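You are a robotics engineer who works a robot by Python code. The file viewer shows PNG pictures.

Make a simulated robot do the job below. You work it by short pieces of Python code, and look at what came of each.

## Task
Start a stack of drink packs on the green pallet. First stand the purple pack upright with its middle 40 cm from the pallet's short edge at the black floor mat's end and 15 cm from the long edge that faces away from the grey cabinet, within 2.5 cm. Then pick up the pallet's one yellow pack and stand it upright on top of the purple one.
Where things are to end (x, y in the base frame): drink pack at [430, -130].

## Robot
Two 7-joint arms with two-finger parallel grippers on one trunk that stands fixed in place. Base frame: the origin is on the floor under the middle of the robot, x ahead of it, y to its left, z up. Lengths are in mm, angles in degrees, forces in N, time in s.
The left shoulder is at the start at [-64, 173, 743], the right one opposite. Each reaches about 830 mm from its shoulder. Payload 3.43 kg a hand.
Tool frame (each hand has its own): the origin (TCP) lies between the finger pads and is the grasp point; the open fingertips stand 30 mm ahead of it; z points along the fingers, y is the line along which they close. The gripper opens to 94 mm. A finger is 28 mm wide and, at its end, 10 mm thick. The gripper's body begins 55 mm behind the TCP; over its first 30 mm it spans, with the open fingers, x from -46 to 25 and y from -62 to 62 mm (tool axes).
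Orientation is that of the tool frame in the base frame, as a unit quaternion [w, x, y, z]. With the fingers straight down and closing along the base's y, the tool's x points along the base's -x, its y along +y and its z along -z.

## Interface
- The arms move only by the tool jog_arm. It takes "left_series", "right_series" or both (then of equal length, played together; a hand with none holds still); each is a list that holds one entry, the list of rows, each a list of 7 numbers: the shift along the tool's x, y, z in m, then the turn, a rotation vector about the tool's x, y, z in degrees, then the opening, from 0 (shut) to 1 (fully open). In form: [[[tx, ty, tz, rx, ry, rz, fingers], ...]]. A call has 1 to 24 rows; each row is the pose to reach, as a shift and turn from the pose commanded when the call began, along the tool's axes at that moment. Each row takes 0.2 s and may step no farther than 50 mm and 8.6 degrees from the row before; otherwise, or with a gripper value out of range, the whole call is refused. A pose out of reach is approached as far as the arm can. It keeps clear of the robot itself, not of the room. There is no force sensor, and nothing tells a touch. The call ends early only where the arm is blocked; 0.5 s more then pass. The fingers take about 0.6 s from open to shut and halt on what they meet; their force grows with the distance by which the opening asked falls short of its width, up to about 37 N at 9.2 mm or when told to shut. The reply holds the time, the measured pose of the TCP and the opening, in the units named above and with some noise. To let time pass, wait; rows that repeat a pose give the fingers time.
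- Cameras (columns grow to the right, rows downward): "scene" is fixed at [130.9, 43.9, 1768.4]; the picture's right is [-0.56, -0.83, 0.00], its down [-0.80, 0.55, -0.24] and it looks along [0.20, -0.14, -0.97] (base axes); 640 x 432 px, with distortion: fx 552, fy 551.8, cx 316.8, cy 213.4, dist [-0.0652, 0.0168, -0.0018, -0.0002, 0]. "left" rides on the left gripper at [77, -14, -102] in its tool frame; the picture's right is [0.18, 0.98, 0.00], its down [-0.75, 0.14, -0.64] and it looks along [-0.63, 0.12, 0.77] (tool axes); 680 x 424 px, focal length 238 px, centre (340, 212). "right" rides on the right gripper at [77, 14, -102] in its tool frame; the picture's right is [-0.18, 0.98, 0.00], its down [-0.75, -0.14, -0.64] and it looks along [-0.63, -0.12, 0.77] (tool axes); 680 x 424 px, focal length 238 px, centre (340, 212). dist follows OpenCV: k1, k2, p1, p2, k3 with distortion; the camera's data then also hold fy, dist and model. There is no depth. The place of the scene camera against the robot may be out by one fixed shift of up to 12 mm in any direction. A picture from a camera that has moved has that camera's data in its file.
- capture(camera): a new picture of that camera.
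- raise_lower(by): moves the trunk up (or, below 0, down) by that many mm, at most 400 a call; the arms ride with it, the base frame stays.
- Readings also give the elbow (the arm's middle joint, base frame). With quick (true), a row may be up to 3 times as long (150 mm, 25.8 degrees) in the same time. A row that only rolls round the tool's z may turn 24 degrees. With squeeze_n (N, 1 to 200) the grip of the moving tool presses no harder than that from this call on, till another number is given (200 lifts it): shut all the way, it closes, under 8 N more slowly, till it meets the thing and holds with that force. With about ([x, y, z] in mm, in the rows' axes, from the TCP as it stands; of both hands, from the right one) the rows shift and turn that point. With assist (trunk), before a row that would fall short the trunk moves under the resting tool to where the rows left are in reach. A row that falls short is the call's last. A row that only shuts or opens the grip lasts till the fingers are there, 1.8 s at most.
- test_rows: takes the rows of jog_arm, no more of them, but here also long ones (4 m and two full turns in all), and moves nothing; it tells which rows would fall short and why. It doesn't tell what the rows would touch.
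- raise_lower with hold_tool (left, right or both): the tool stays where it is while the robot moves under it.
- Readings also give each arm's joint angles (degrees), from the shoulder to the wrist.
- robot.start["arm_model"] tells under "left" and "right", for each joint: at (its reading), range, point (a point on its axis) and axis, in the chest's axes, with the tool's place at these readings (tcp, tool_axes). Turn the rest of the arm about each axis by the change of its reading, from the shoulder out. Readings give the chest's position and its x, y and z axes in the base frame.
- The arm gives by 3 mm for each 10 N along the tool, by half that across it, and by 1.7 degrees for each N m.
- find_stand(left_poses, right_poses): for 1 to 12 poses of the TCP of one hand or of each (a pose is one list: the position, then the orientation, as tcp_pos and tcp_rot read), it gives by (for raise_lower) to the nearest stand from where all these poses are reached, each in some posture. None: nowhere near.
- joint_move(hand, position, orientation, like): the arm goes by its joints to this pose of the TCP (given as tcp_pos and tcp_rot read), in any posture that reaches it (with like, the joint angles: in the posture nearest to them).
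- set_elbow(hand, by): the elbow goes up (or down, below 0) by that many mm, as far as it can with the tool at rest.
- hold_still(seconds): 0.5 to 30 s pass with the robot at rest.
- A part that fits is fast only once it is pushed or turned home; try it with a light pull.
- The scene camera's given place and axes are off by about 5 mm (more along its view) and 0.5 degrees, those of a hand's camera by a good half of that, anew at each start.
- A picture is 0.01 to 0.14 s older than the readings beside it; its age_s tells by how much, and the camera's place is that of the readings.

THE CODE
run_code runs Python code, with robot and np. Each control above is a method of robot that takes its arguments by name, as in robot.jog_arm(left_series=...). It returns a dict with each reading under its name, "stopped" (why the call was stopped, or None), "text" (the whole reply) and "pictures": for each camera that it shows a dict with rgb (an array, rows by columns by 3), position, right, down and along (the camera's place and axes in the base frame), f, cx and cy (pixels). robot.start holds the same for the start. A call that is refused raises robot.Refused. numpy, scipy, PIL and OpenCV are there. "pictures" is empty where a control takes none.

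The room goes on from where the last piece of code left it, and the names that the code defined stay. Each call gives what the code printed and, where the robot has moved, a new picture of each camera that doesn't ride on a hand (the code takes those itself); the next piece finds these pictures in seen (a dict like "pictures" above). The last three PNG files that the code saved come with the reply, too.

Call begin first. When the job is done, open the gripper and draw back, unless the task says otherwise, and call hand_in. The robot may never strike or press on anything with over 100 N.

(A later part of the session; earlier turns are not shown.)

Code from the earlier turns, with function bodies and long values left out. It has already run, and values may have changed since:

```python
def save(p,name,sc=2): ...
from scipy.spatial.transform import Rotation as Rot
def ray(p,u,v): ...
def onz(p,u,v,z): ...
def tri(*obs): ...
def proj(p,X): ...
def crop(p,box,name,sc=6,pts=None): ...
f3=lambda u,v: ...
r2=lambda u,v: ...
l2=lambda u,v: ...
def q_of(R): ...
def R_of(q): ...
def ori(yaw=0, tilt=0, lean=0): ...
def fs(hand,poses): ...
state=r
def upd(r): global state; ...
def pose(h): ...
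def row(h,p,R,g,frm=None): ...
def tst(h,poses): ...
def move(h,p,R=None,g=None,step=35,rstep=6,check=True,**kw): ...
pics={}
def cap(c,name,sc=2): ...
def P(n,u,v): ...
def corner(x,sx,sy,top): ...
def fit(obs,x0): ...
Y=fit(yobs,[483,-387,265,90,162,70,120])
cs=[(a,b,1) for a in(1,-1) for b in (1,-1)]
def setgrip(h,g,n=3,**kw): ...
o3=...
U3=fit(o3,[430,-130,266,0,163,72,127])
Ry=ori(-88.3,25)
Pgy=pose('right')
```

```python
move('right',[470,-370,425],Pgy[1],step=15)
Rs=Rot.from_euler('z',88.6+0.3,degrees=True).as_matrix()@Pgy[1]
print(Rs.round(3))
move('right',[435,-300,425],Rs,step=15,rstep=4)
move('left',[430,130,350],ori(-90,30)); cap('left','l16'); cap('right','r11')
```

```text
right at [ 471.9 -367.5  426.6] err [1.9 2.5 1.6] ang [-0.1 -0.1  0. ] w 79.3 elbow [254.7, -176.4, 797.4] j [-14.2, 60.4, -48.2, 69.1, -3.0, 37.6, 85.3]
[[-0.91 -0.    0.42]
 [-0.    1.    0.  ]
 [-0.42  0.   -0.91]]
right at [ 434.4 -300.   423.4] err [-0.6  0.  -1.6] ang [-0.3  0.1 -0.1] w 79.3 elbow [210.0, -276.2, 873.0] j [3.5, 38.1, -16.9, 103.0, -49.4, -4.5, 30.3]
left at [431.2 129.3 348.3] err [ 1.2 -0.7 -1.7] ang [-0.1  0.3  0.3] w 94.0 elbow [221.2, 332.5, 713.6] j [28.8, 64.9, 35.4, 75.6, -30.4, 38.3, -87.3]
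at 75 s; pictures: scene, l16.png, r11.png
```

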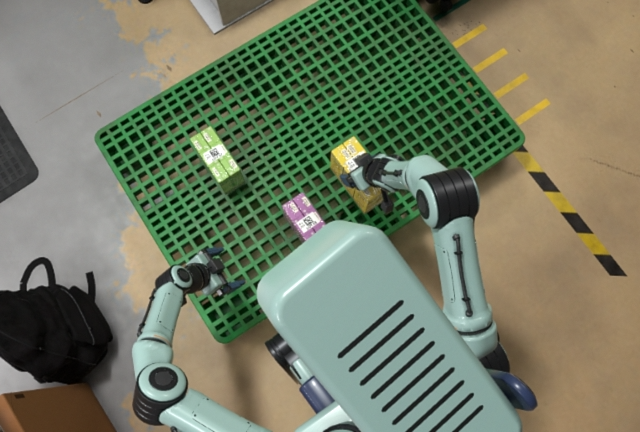

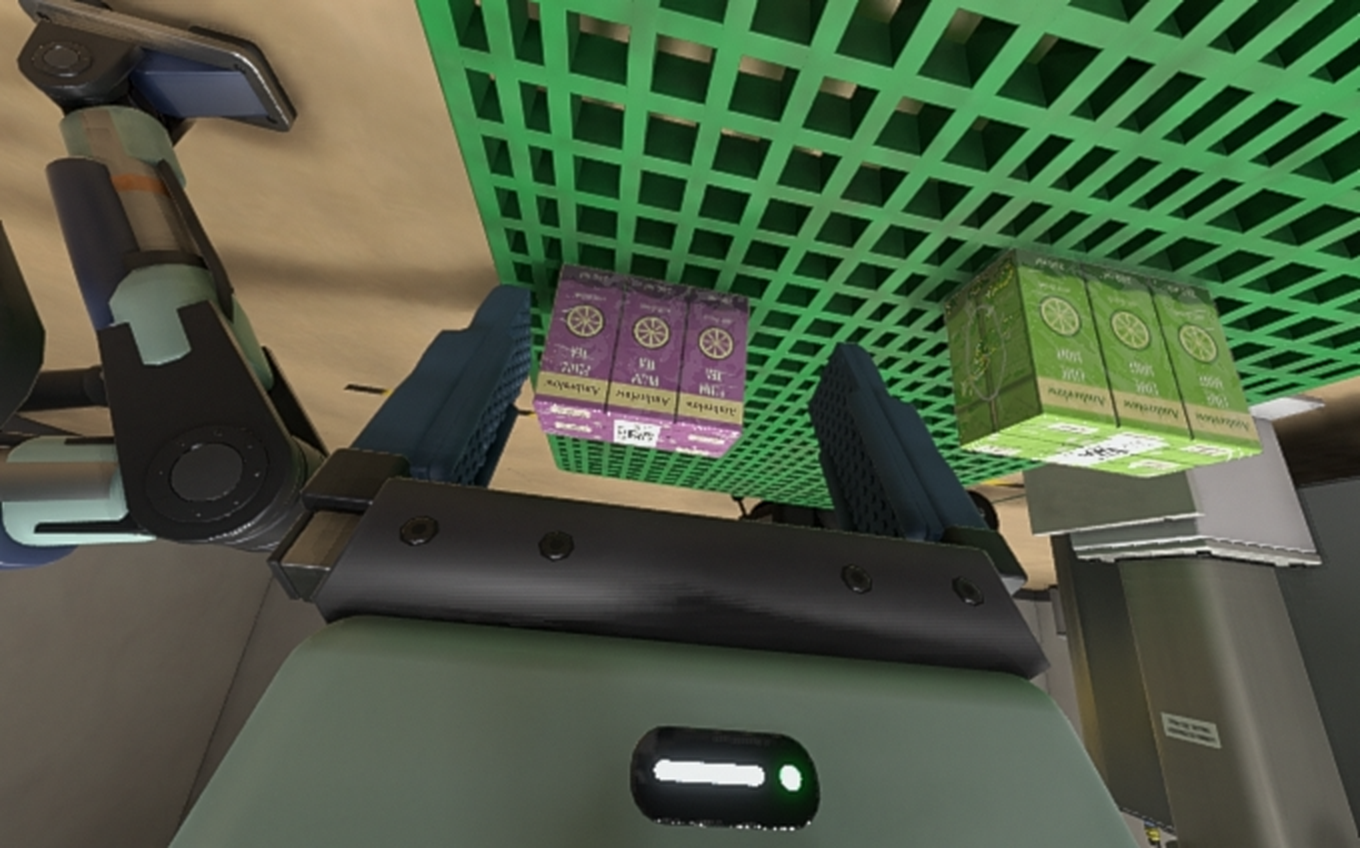

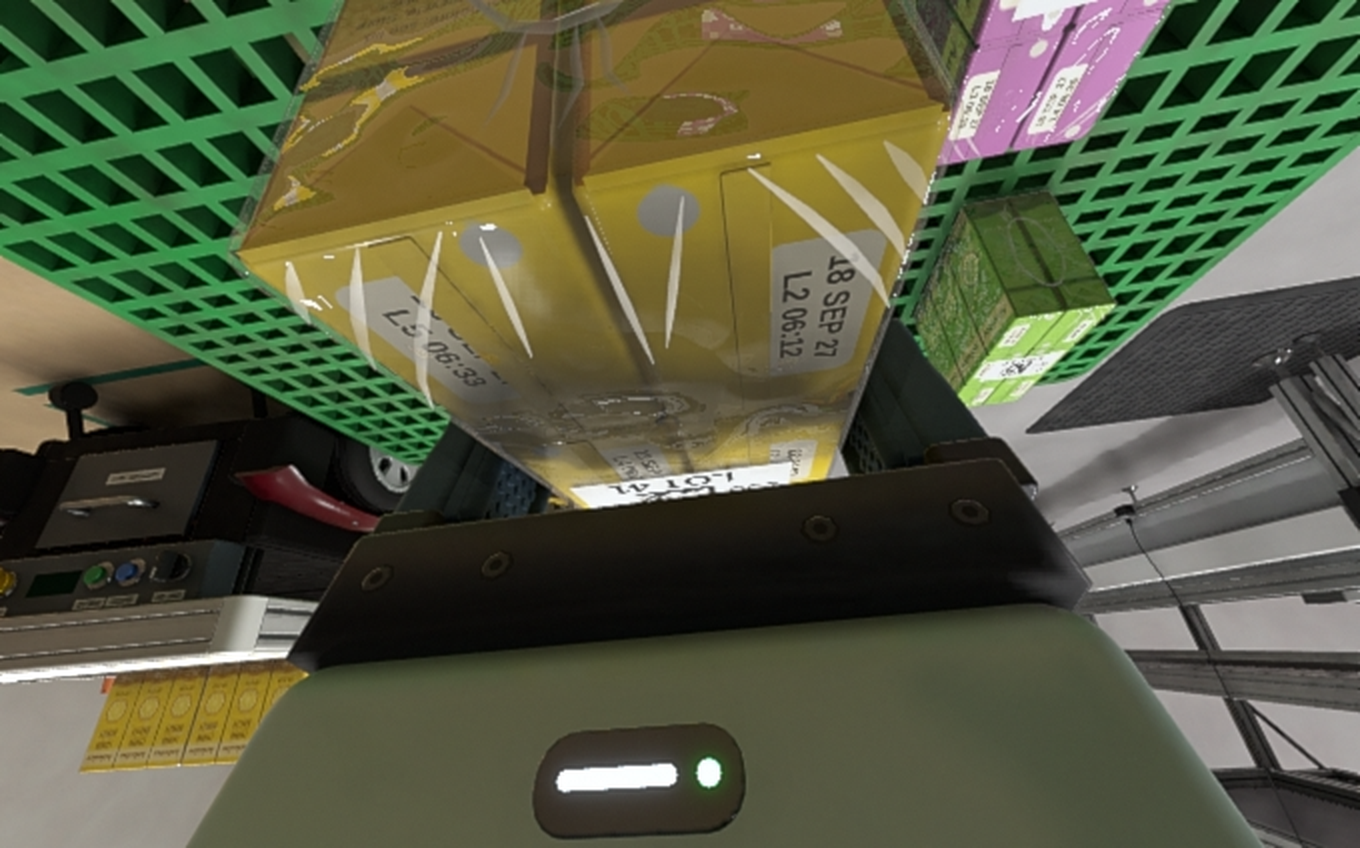

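```python
o4=o3+[((-1,1,0),P('l16',562,264)),((1,1,0),P('l16',749,296)),((-1,1,1),P('l16',533,397)),((1,1,1),P('l16',742,428)),((-1,-1,1),P('l16',543,432)),((1,-1,1),P('l16',722,458))]
U4=fit(o4,U3)
for n,a,b in [('l9',(447,167),(1091,297)),('l13',(443,175),(1099,302)),('r9',(236,253),(950,103)),('r11',(236,254),(950,106))]:
    for z in ([265,267] if n!='r11' else [438.5,440.5]):
        A=onz(*P(n,*a),z);B=onz(*P(n,*b),z); print(n,z,(A+B)/2,np.linalg.norm(A-B).round(1),np.degrees(np.arctan2(*(B-A)[[1,0]])).round(1))
move('right',[430,-130,422],Rs,step=15); move('right',[430,-130,402],Rs,step=6); cap('left','l17'); cap('right','r12')
crop(pics['l17'],(250,110,410,270),'a.png',7)
```

```text
fit cx,cy,ztop,yaw,L,W,H [ 427.4 -130.4  269.1    0.5  160.9   70.8  127.1] res [2.8 1.8 0.4 0.3 1.7 1.4 1.  1.2 3.9 2.5 1.6 2.8 1.5 1.5 0.8 1.6 1.5 0.7
 1.3]
l9 265 [408.27  64.11 265.  ] 74.4 90.5
l9 267 [406.55  63.34 267.  ] 70.9 90.5
l13 265 [ 353.44 -129.75  265.  ] 77.3 89.9
l13 267 [ 351.66 -130.57  267.  ] 73.6 89.9
r9 265 [ 476.94 -303.11  265.  ] 74.4 1.4
r9 267 [ 477.55 -301.65  267.  ] 70.9 1.4
r11 438.5 [ 352.99 -300.43  438.5 ] 77.6 90.2
r11 440.5 [ 351.54 -299.76  440.5 ] 74.1 90.2
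right at [ 430.  -130.8  423.1] err [ 0.  -0.8  1.1] ang [-0.  -0.1  0.4] w 79.3 elbow [220.6, -111.8, 881.5] j [-34.2, 50.2, -39.1, 108.4, -23.8, -9.0, 33.4]
right at [ 430.3 -129.2  401.3] err [ 0.3  0.8 -0.7] ang [ 0.1 -0.2 -0.3] w 79.3 elbow [223.7, -102.3, 863.8] j [-33.9, 54.6, -40.0, 106.7, -25.5, -11.4, 37.8]
at 80 s; pictures: scene, l17.png, r12.png, a.png
```

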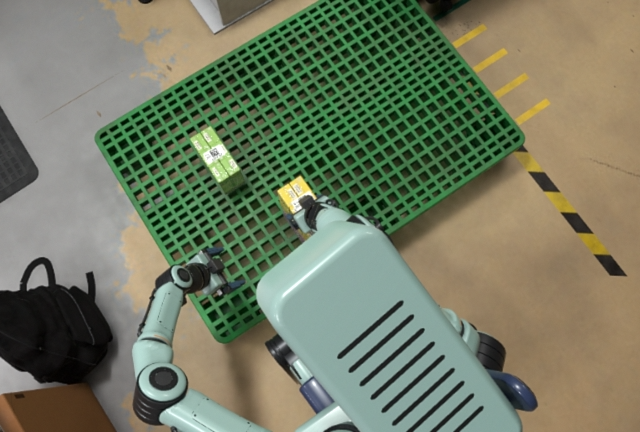

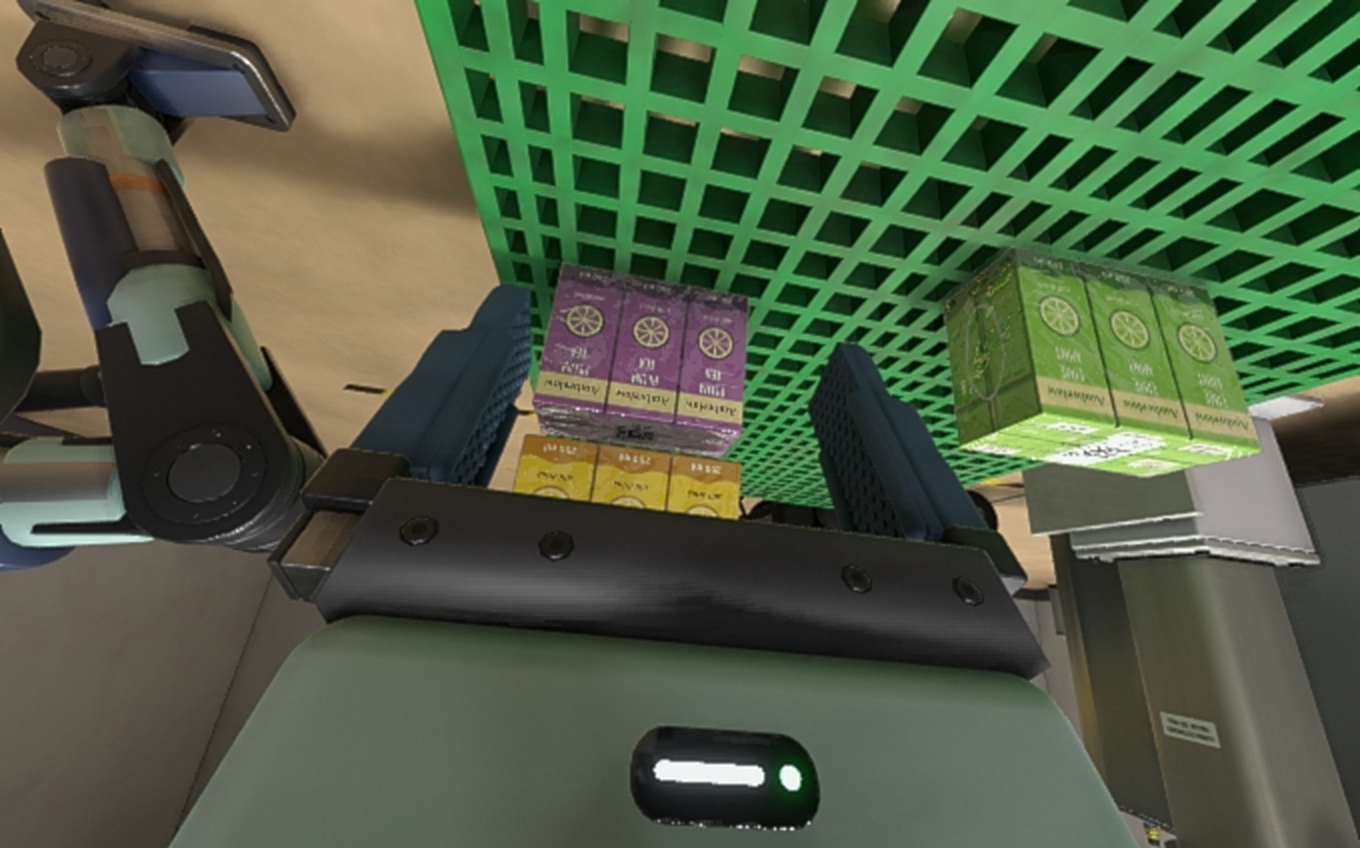

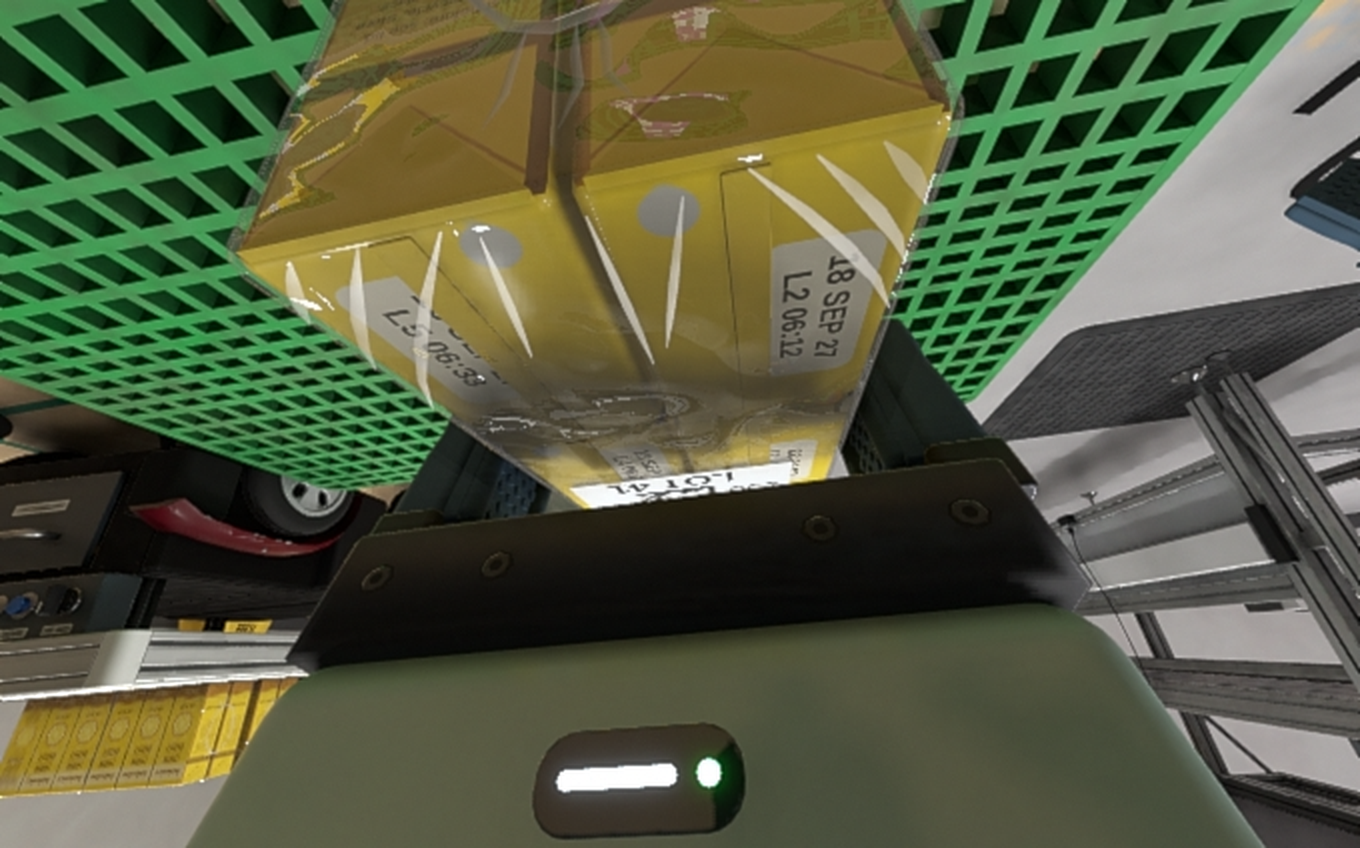

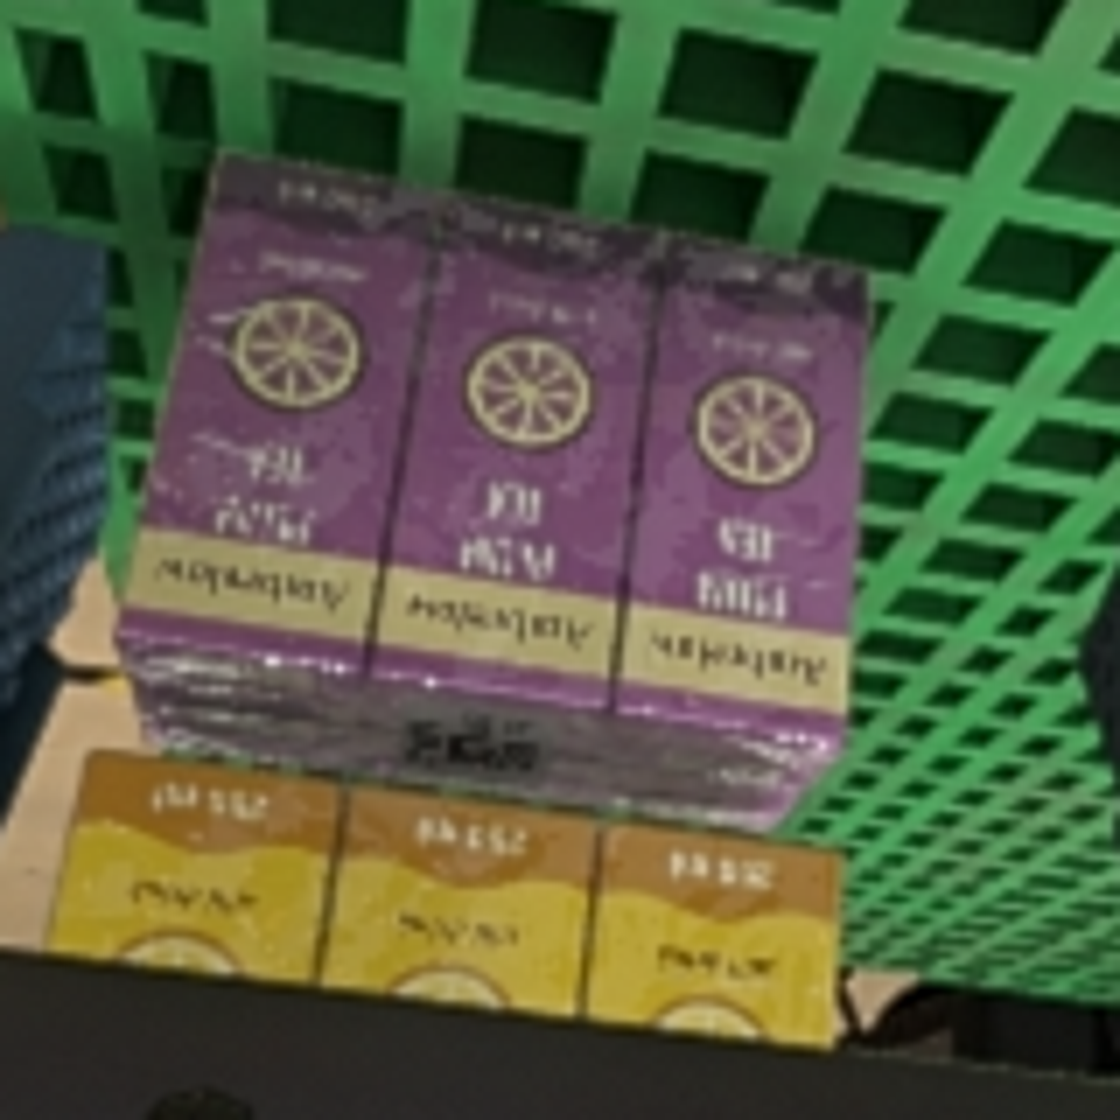

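```python
def ony(p,u,v,y):
    o,d=ray(p,u,v); return o+d*(y-o[1])/d[1]
def C(n,u,v,box=(250,110),sc=7): return (pics[n],box[0]+u/sc-.5,box[1]+v/sc-.5)
for u,v in [(222,152),(870,270),(116,635),(840,722),(88,752),(843,852)]: print(ony(*C('l17',u,v),-94))
move('right',[430.5,-130.3,385],Rs,step=4); cap('left','l18'); crop(pics['l18'],(250,110,410,270),'a.png',7)
```

```text
[347.84 -94.   145.81]
[506.97 -94.   145.31]
[348.08 -94.   270.61]
[505.92 -94.   265.69]
[347.67 -94.   296.93]
[508.25 -94.   295.6 ]
right at [ 428.7 -130.6  386.6] err [-1.8 -0.3  1.6] ang [ 0.  -0.1  0.2] w 79.3 elbow [230.8, -101.4, 847.6] j [-32.2, 57.0, -39.5, 105.4, -25.3, -12.9, 37.5]
at 83 s; pictures: scene, l18.png, a.png
```

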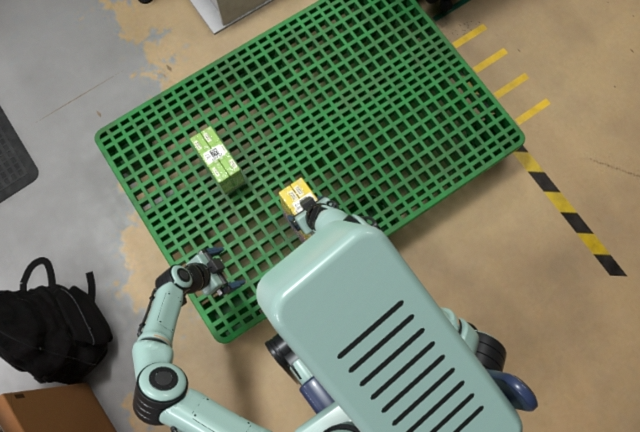

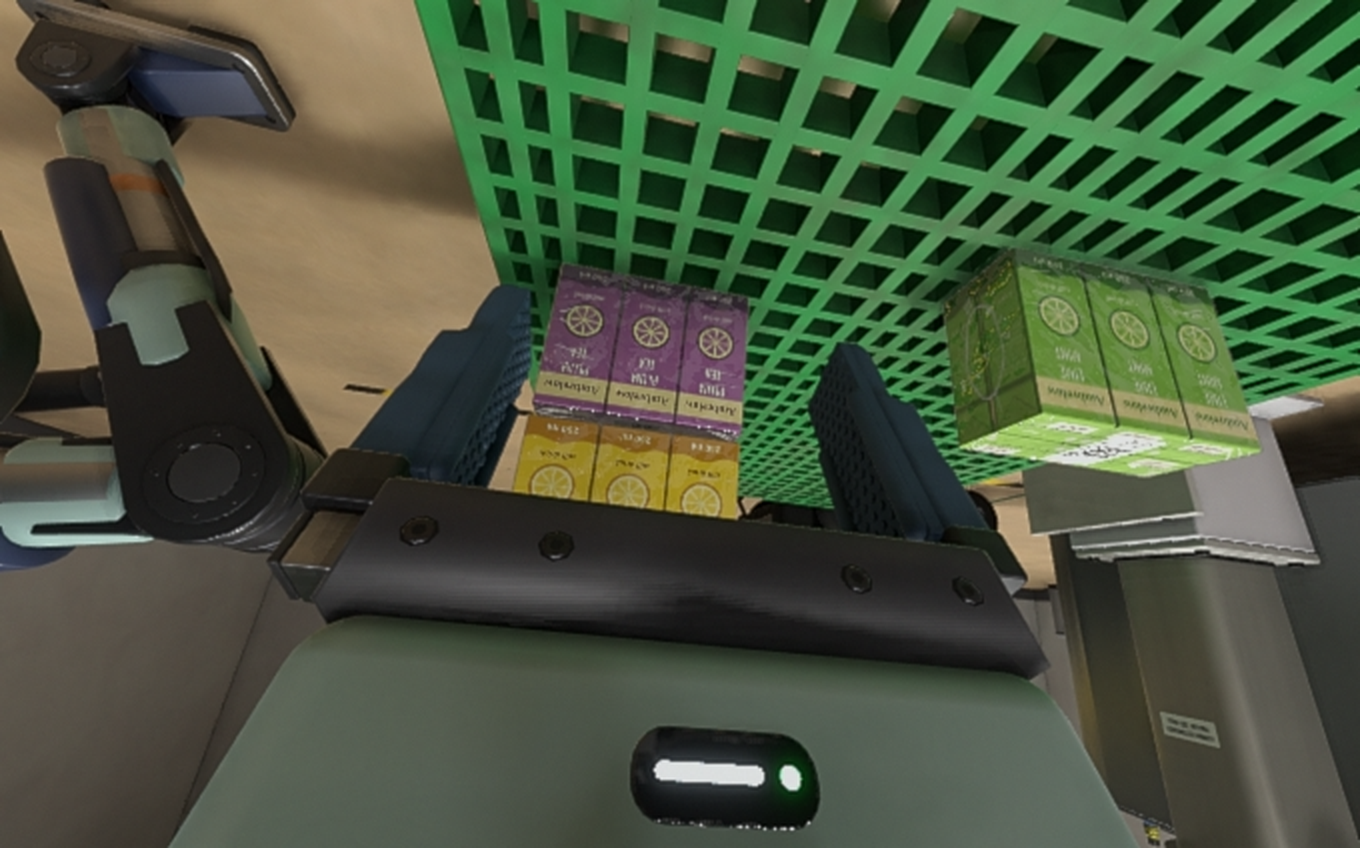

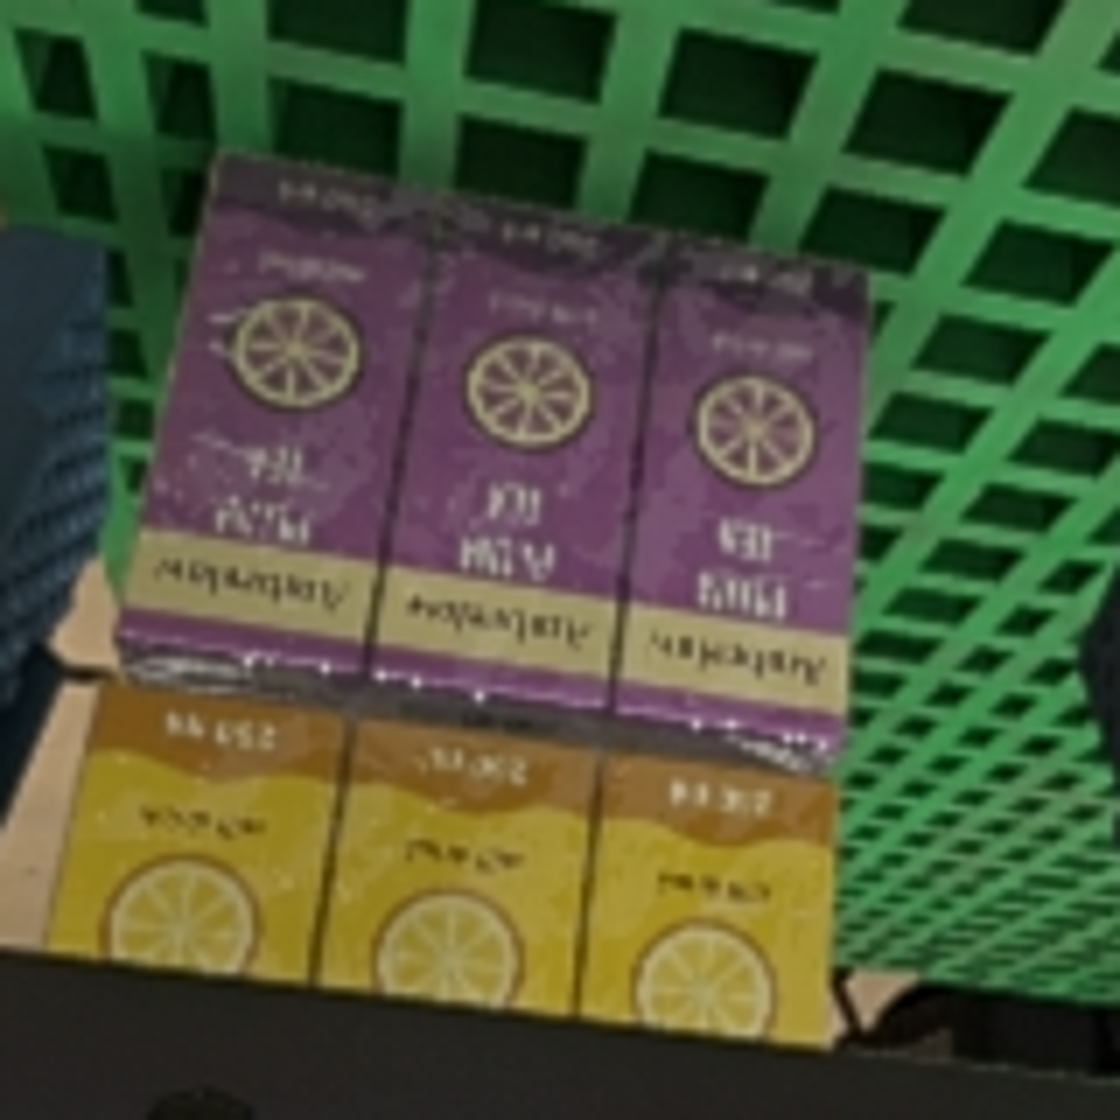

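```python
move('right',[429.5,-130.3,377],Rs,step=2); cap('left','l19'); crop(pics['l19'],(250,110,410,270),'a.png',7); cap('right','r13')
```

```text
right at [ 430.9 -128.9  378.9] err [1.4 1.4 1.9] ang [-0.3 -0.3 -0.4] w 79.3 elbow [232.3, -94.3, 841.2] j [-32.4, 58.7, -39.9, 104.4, -24.1, -13.2, 37.9]
at 84 s; pictures: scene, l19.png, a.png, r13.png
```

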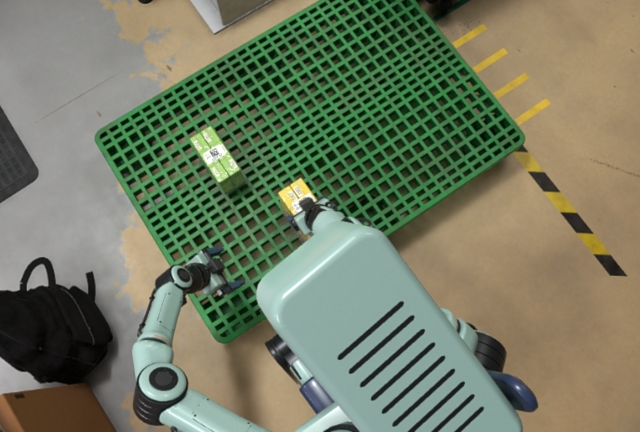

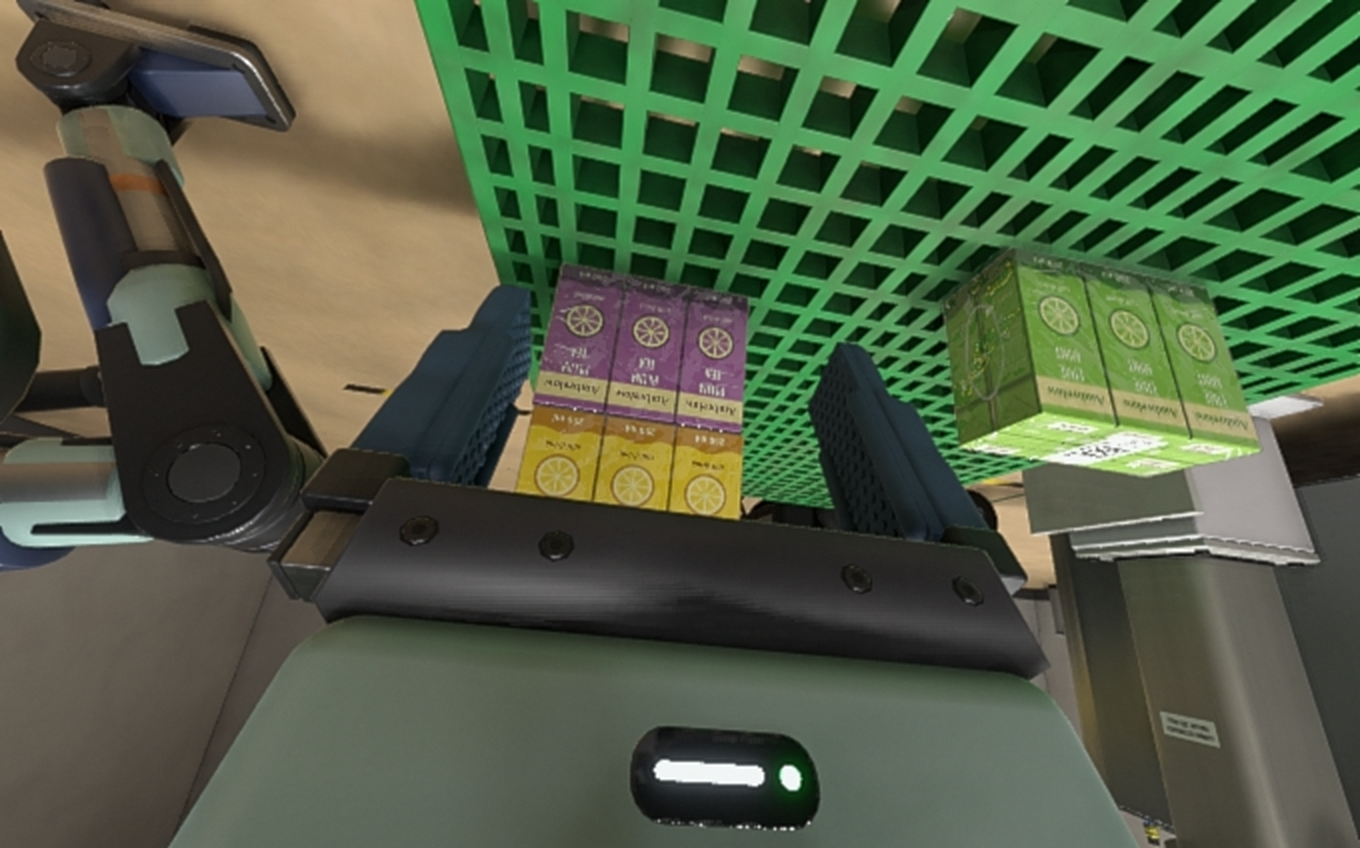

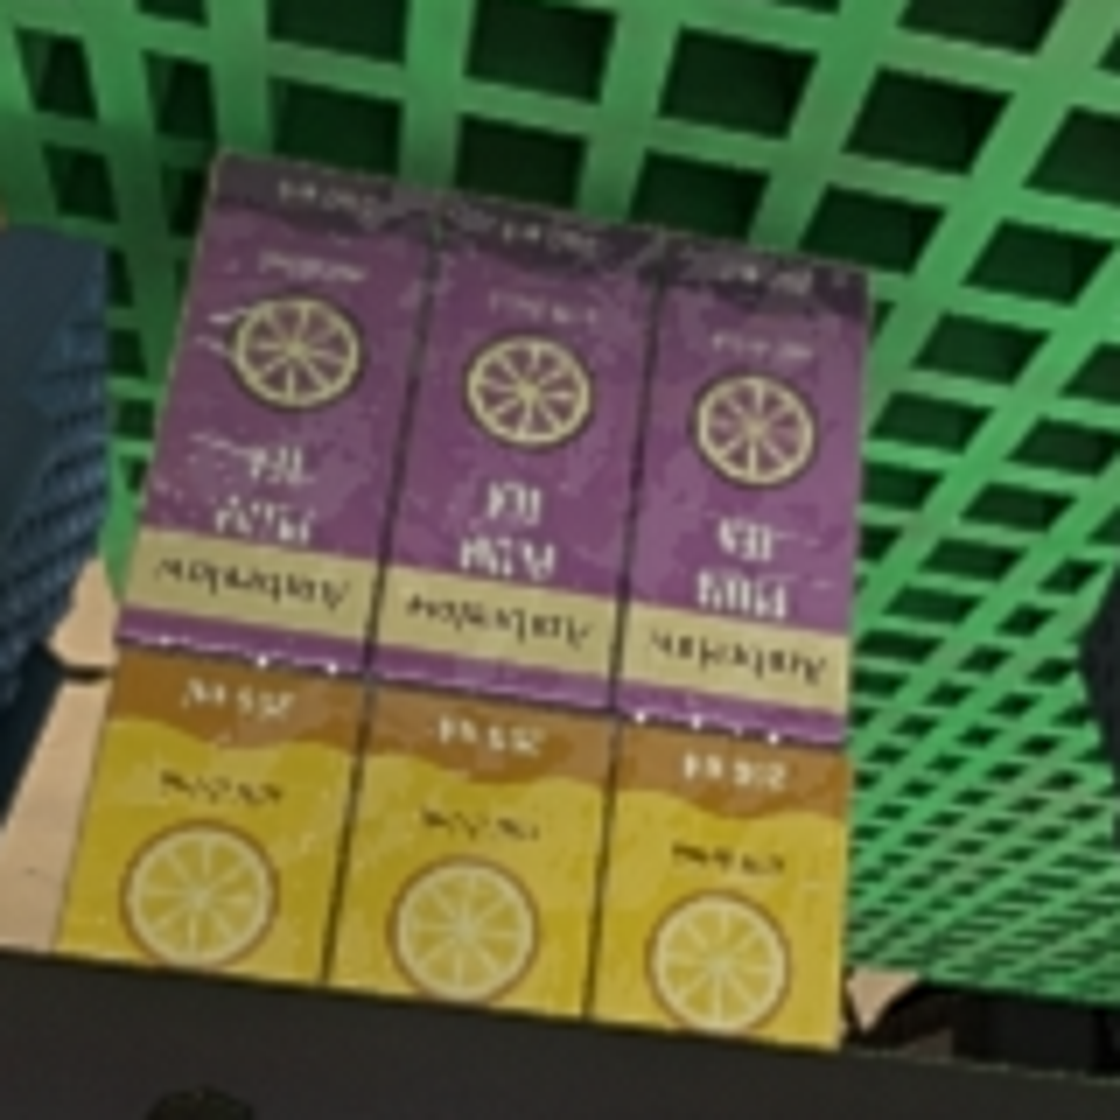

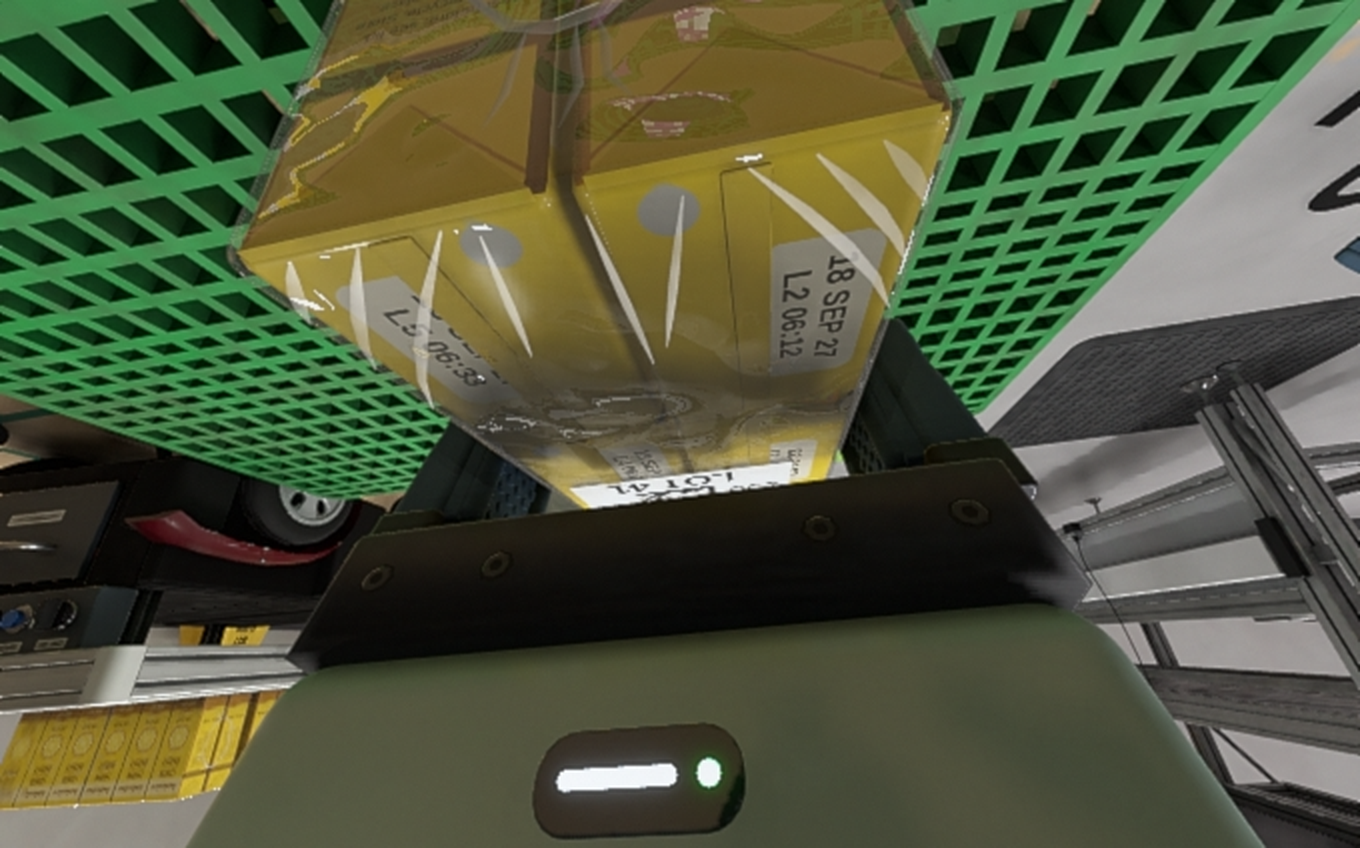

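```python
p0,Rr=pose('right'); move('right',p0+[0,0,-1.2],Rr,step=2)
setgrip('right',0.88,3); setgrip('right',1.0,3); cap('left','l20'); crop(pics['l20'],(250,110,410,270),'a.png',7); cap('right','r14')
```

```text
right at [ 430.8 -129.   378.9] err [-0.1 -0.1  1.2] ang [0.1 0.1 0.1] w 79.3 elbow [230.2, -97.2, 841.8] j [-32.3, 58.6, -39.7, 104.3, -24.2, -13.0, 37.9]
right [430.6, -130.6, 375.3] [0.216, 0.001, 0.976, 0.001] w 82.3 None
right [430.6, -130.6, 375.3] [0.216, 0.001, 0.976, 0.001] w 94.1 None
at 87 s; pictures: scene, l20.png, a.png, r14.png
```

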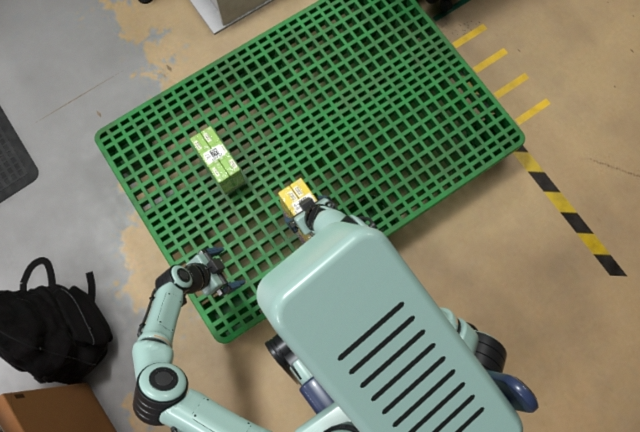

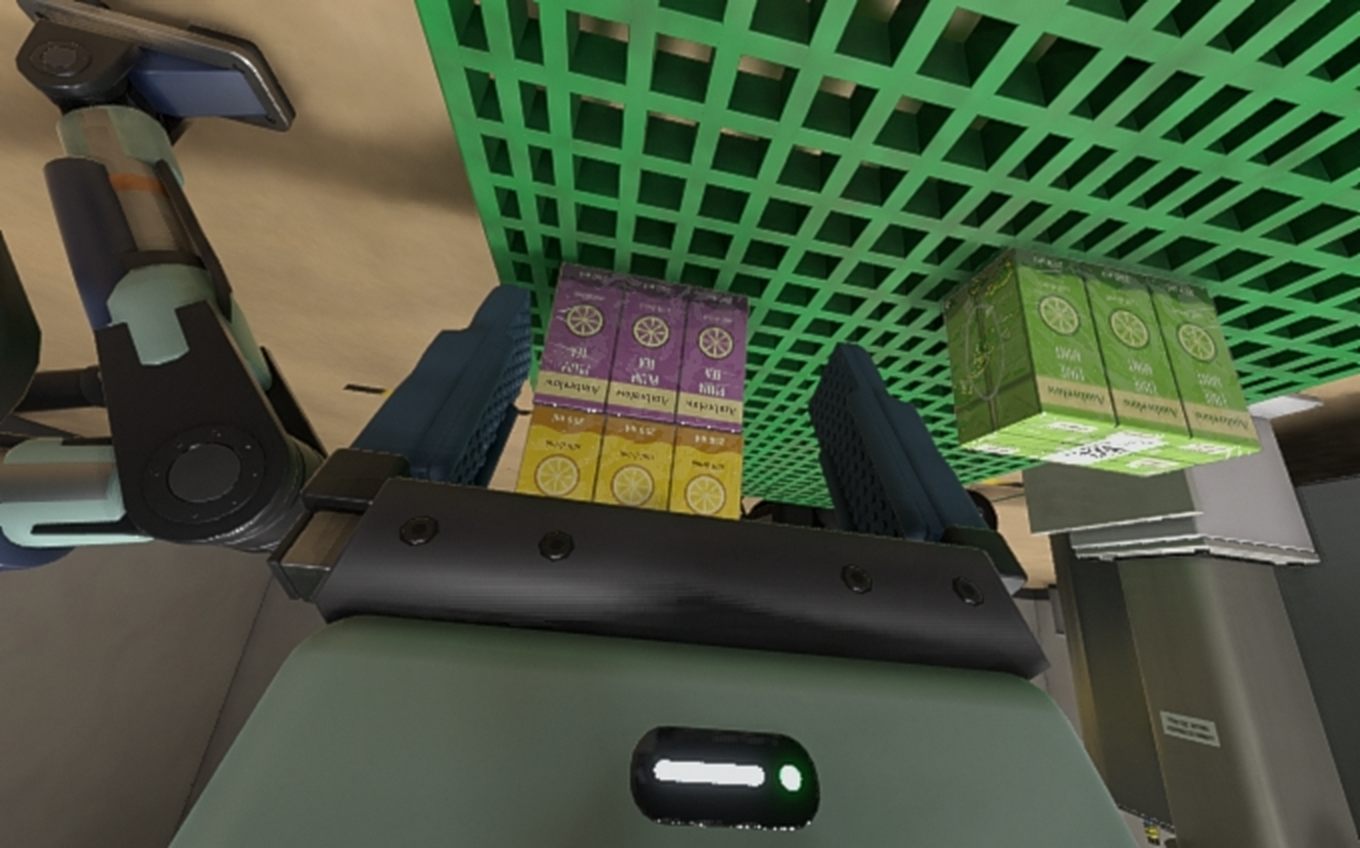

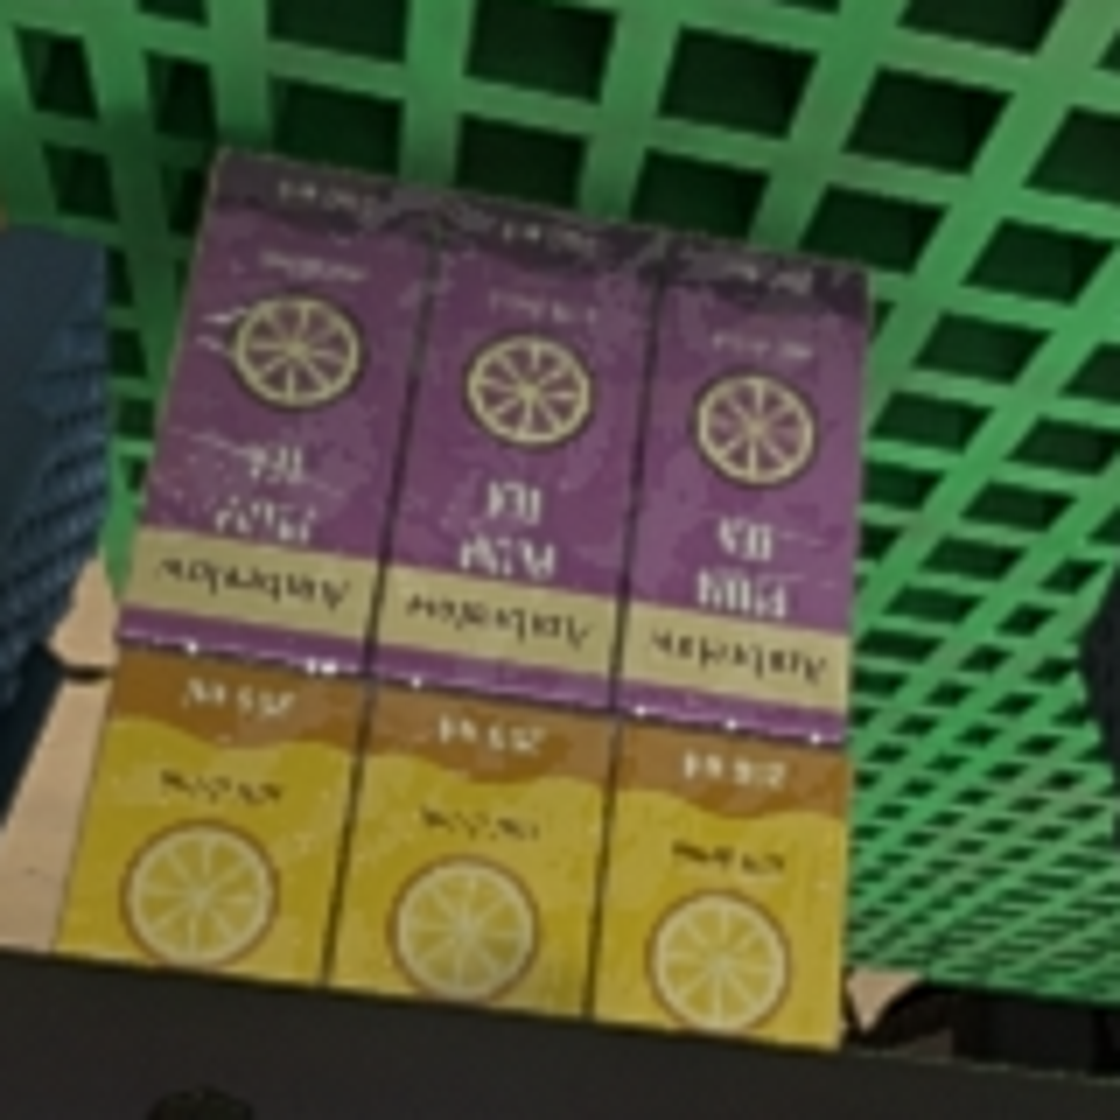

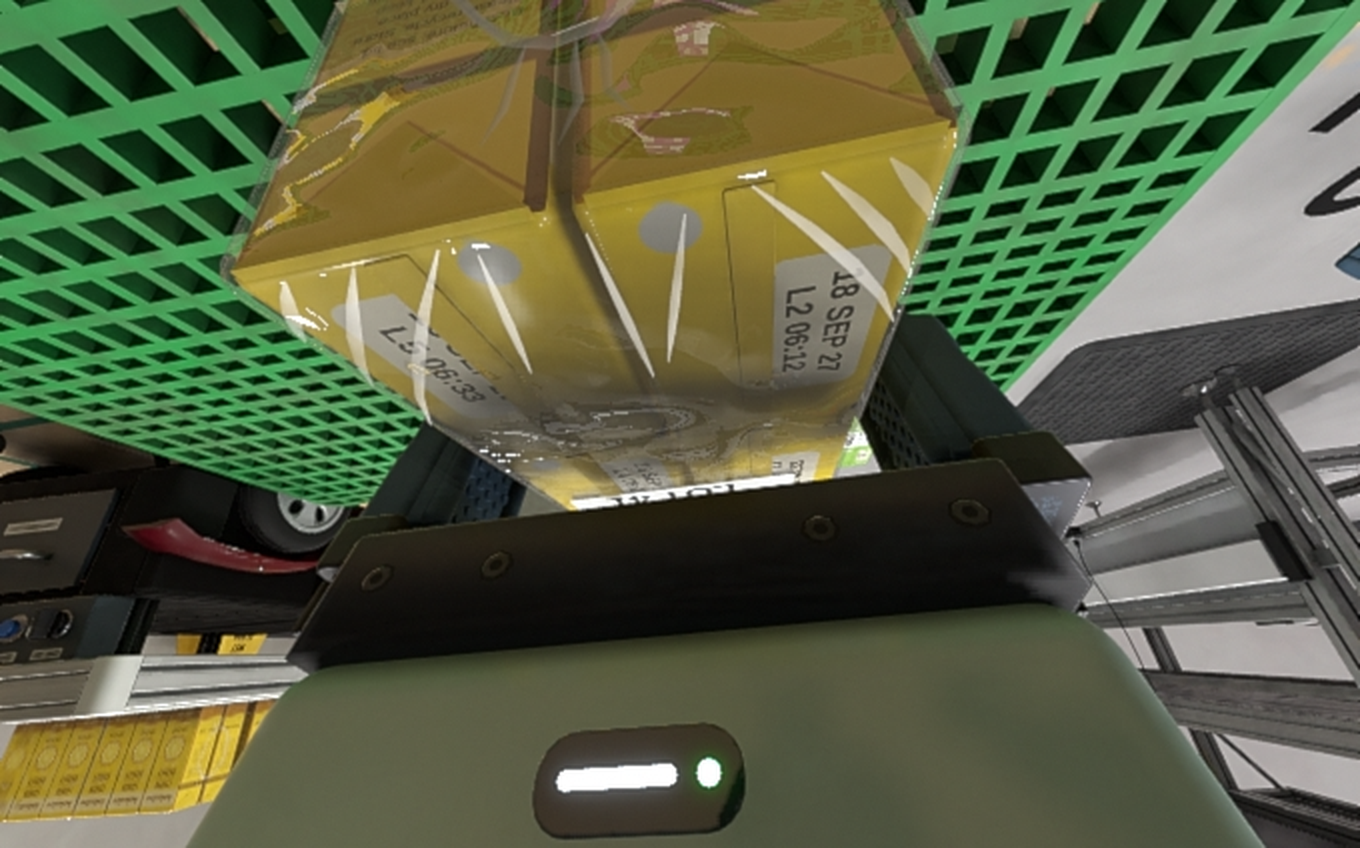

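```python
p0,Rr=pose('right'); move('right',p0+[0,0,85],Rr,step=10)
move('right',[400,-330,560],ori(15,5))
move('left',[400,200,540],ori(-70,15))
upd(robot.hold_still(seconds=3))
cap('right','r15'); cap('left','l21')
```

```text
right at [ 432.2 -130.4  460.7] err [1.6 0.2 0.4] ang [0. 0. 0.] w 94.1 elbow [203.4, -126.0, 908.4] j [-36.4, 44.5, -39.4, 109.7, -26.8, -3.9, 35.1]
right at [ 399.4 -328.2  563.4] err [-0.6  1.8  3.4] ang [0.2 0.2 0.4] w 94.1 elbow [141.5, -305.9, 941.8] j [14.8, 20.8, 1.8, 94.5, -19.5, 43.3, -20.6]
left at [399.9 200.9 538.8] err [-0.1  0.9 -1.2] ang [-0.1 -0.1 -0. ] w 94.0 elbow [154.1, 323.5, 916.7] j [25.7, 26.4, 27.8, 101.3, -26.3, 38.5, -59.3]
at 98 s; pictures: scene, r15.png, l21.png
```

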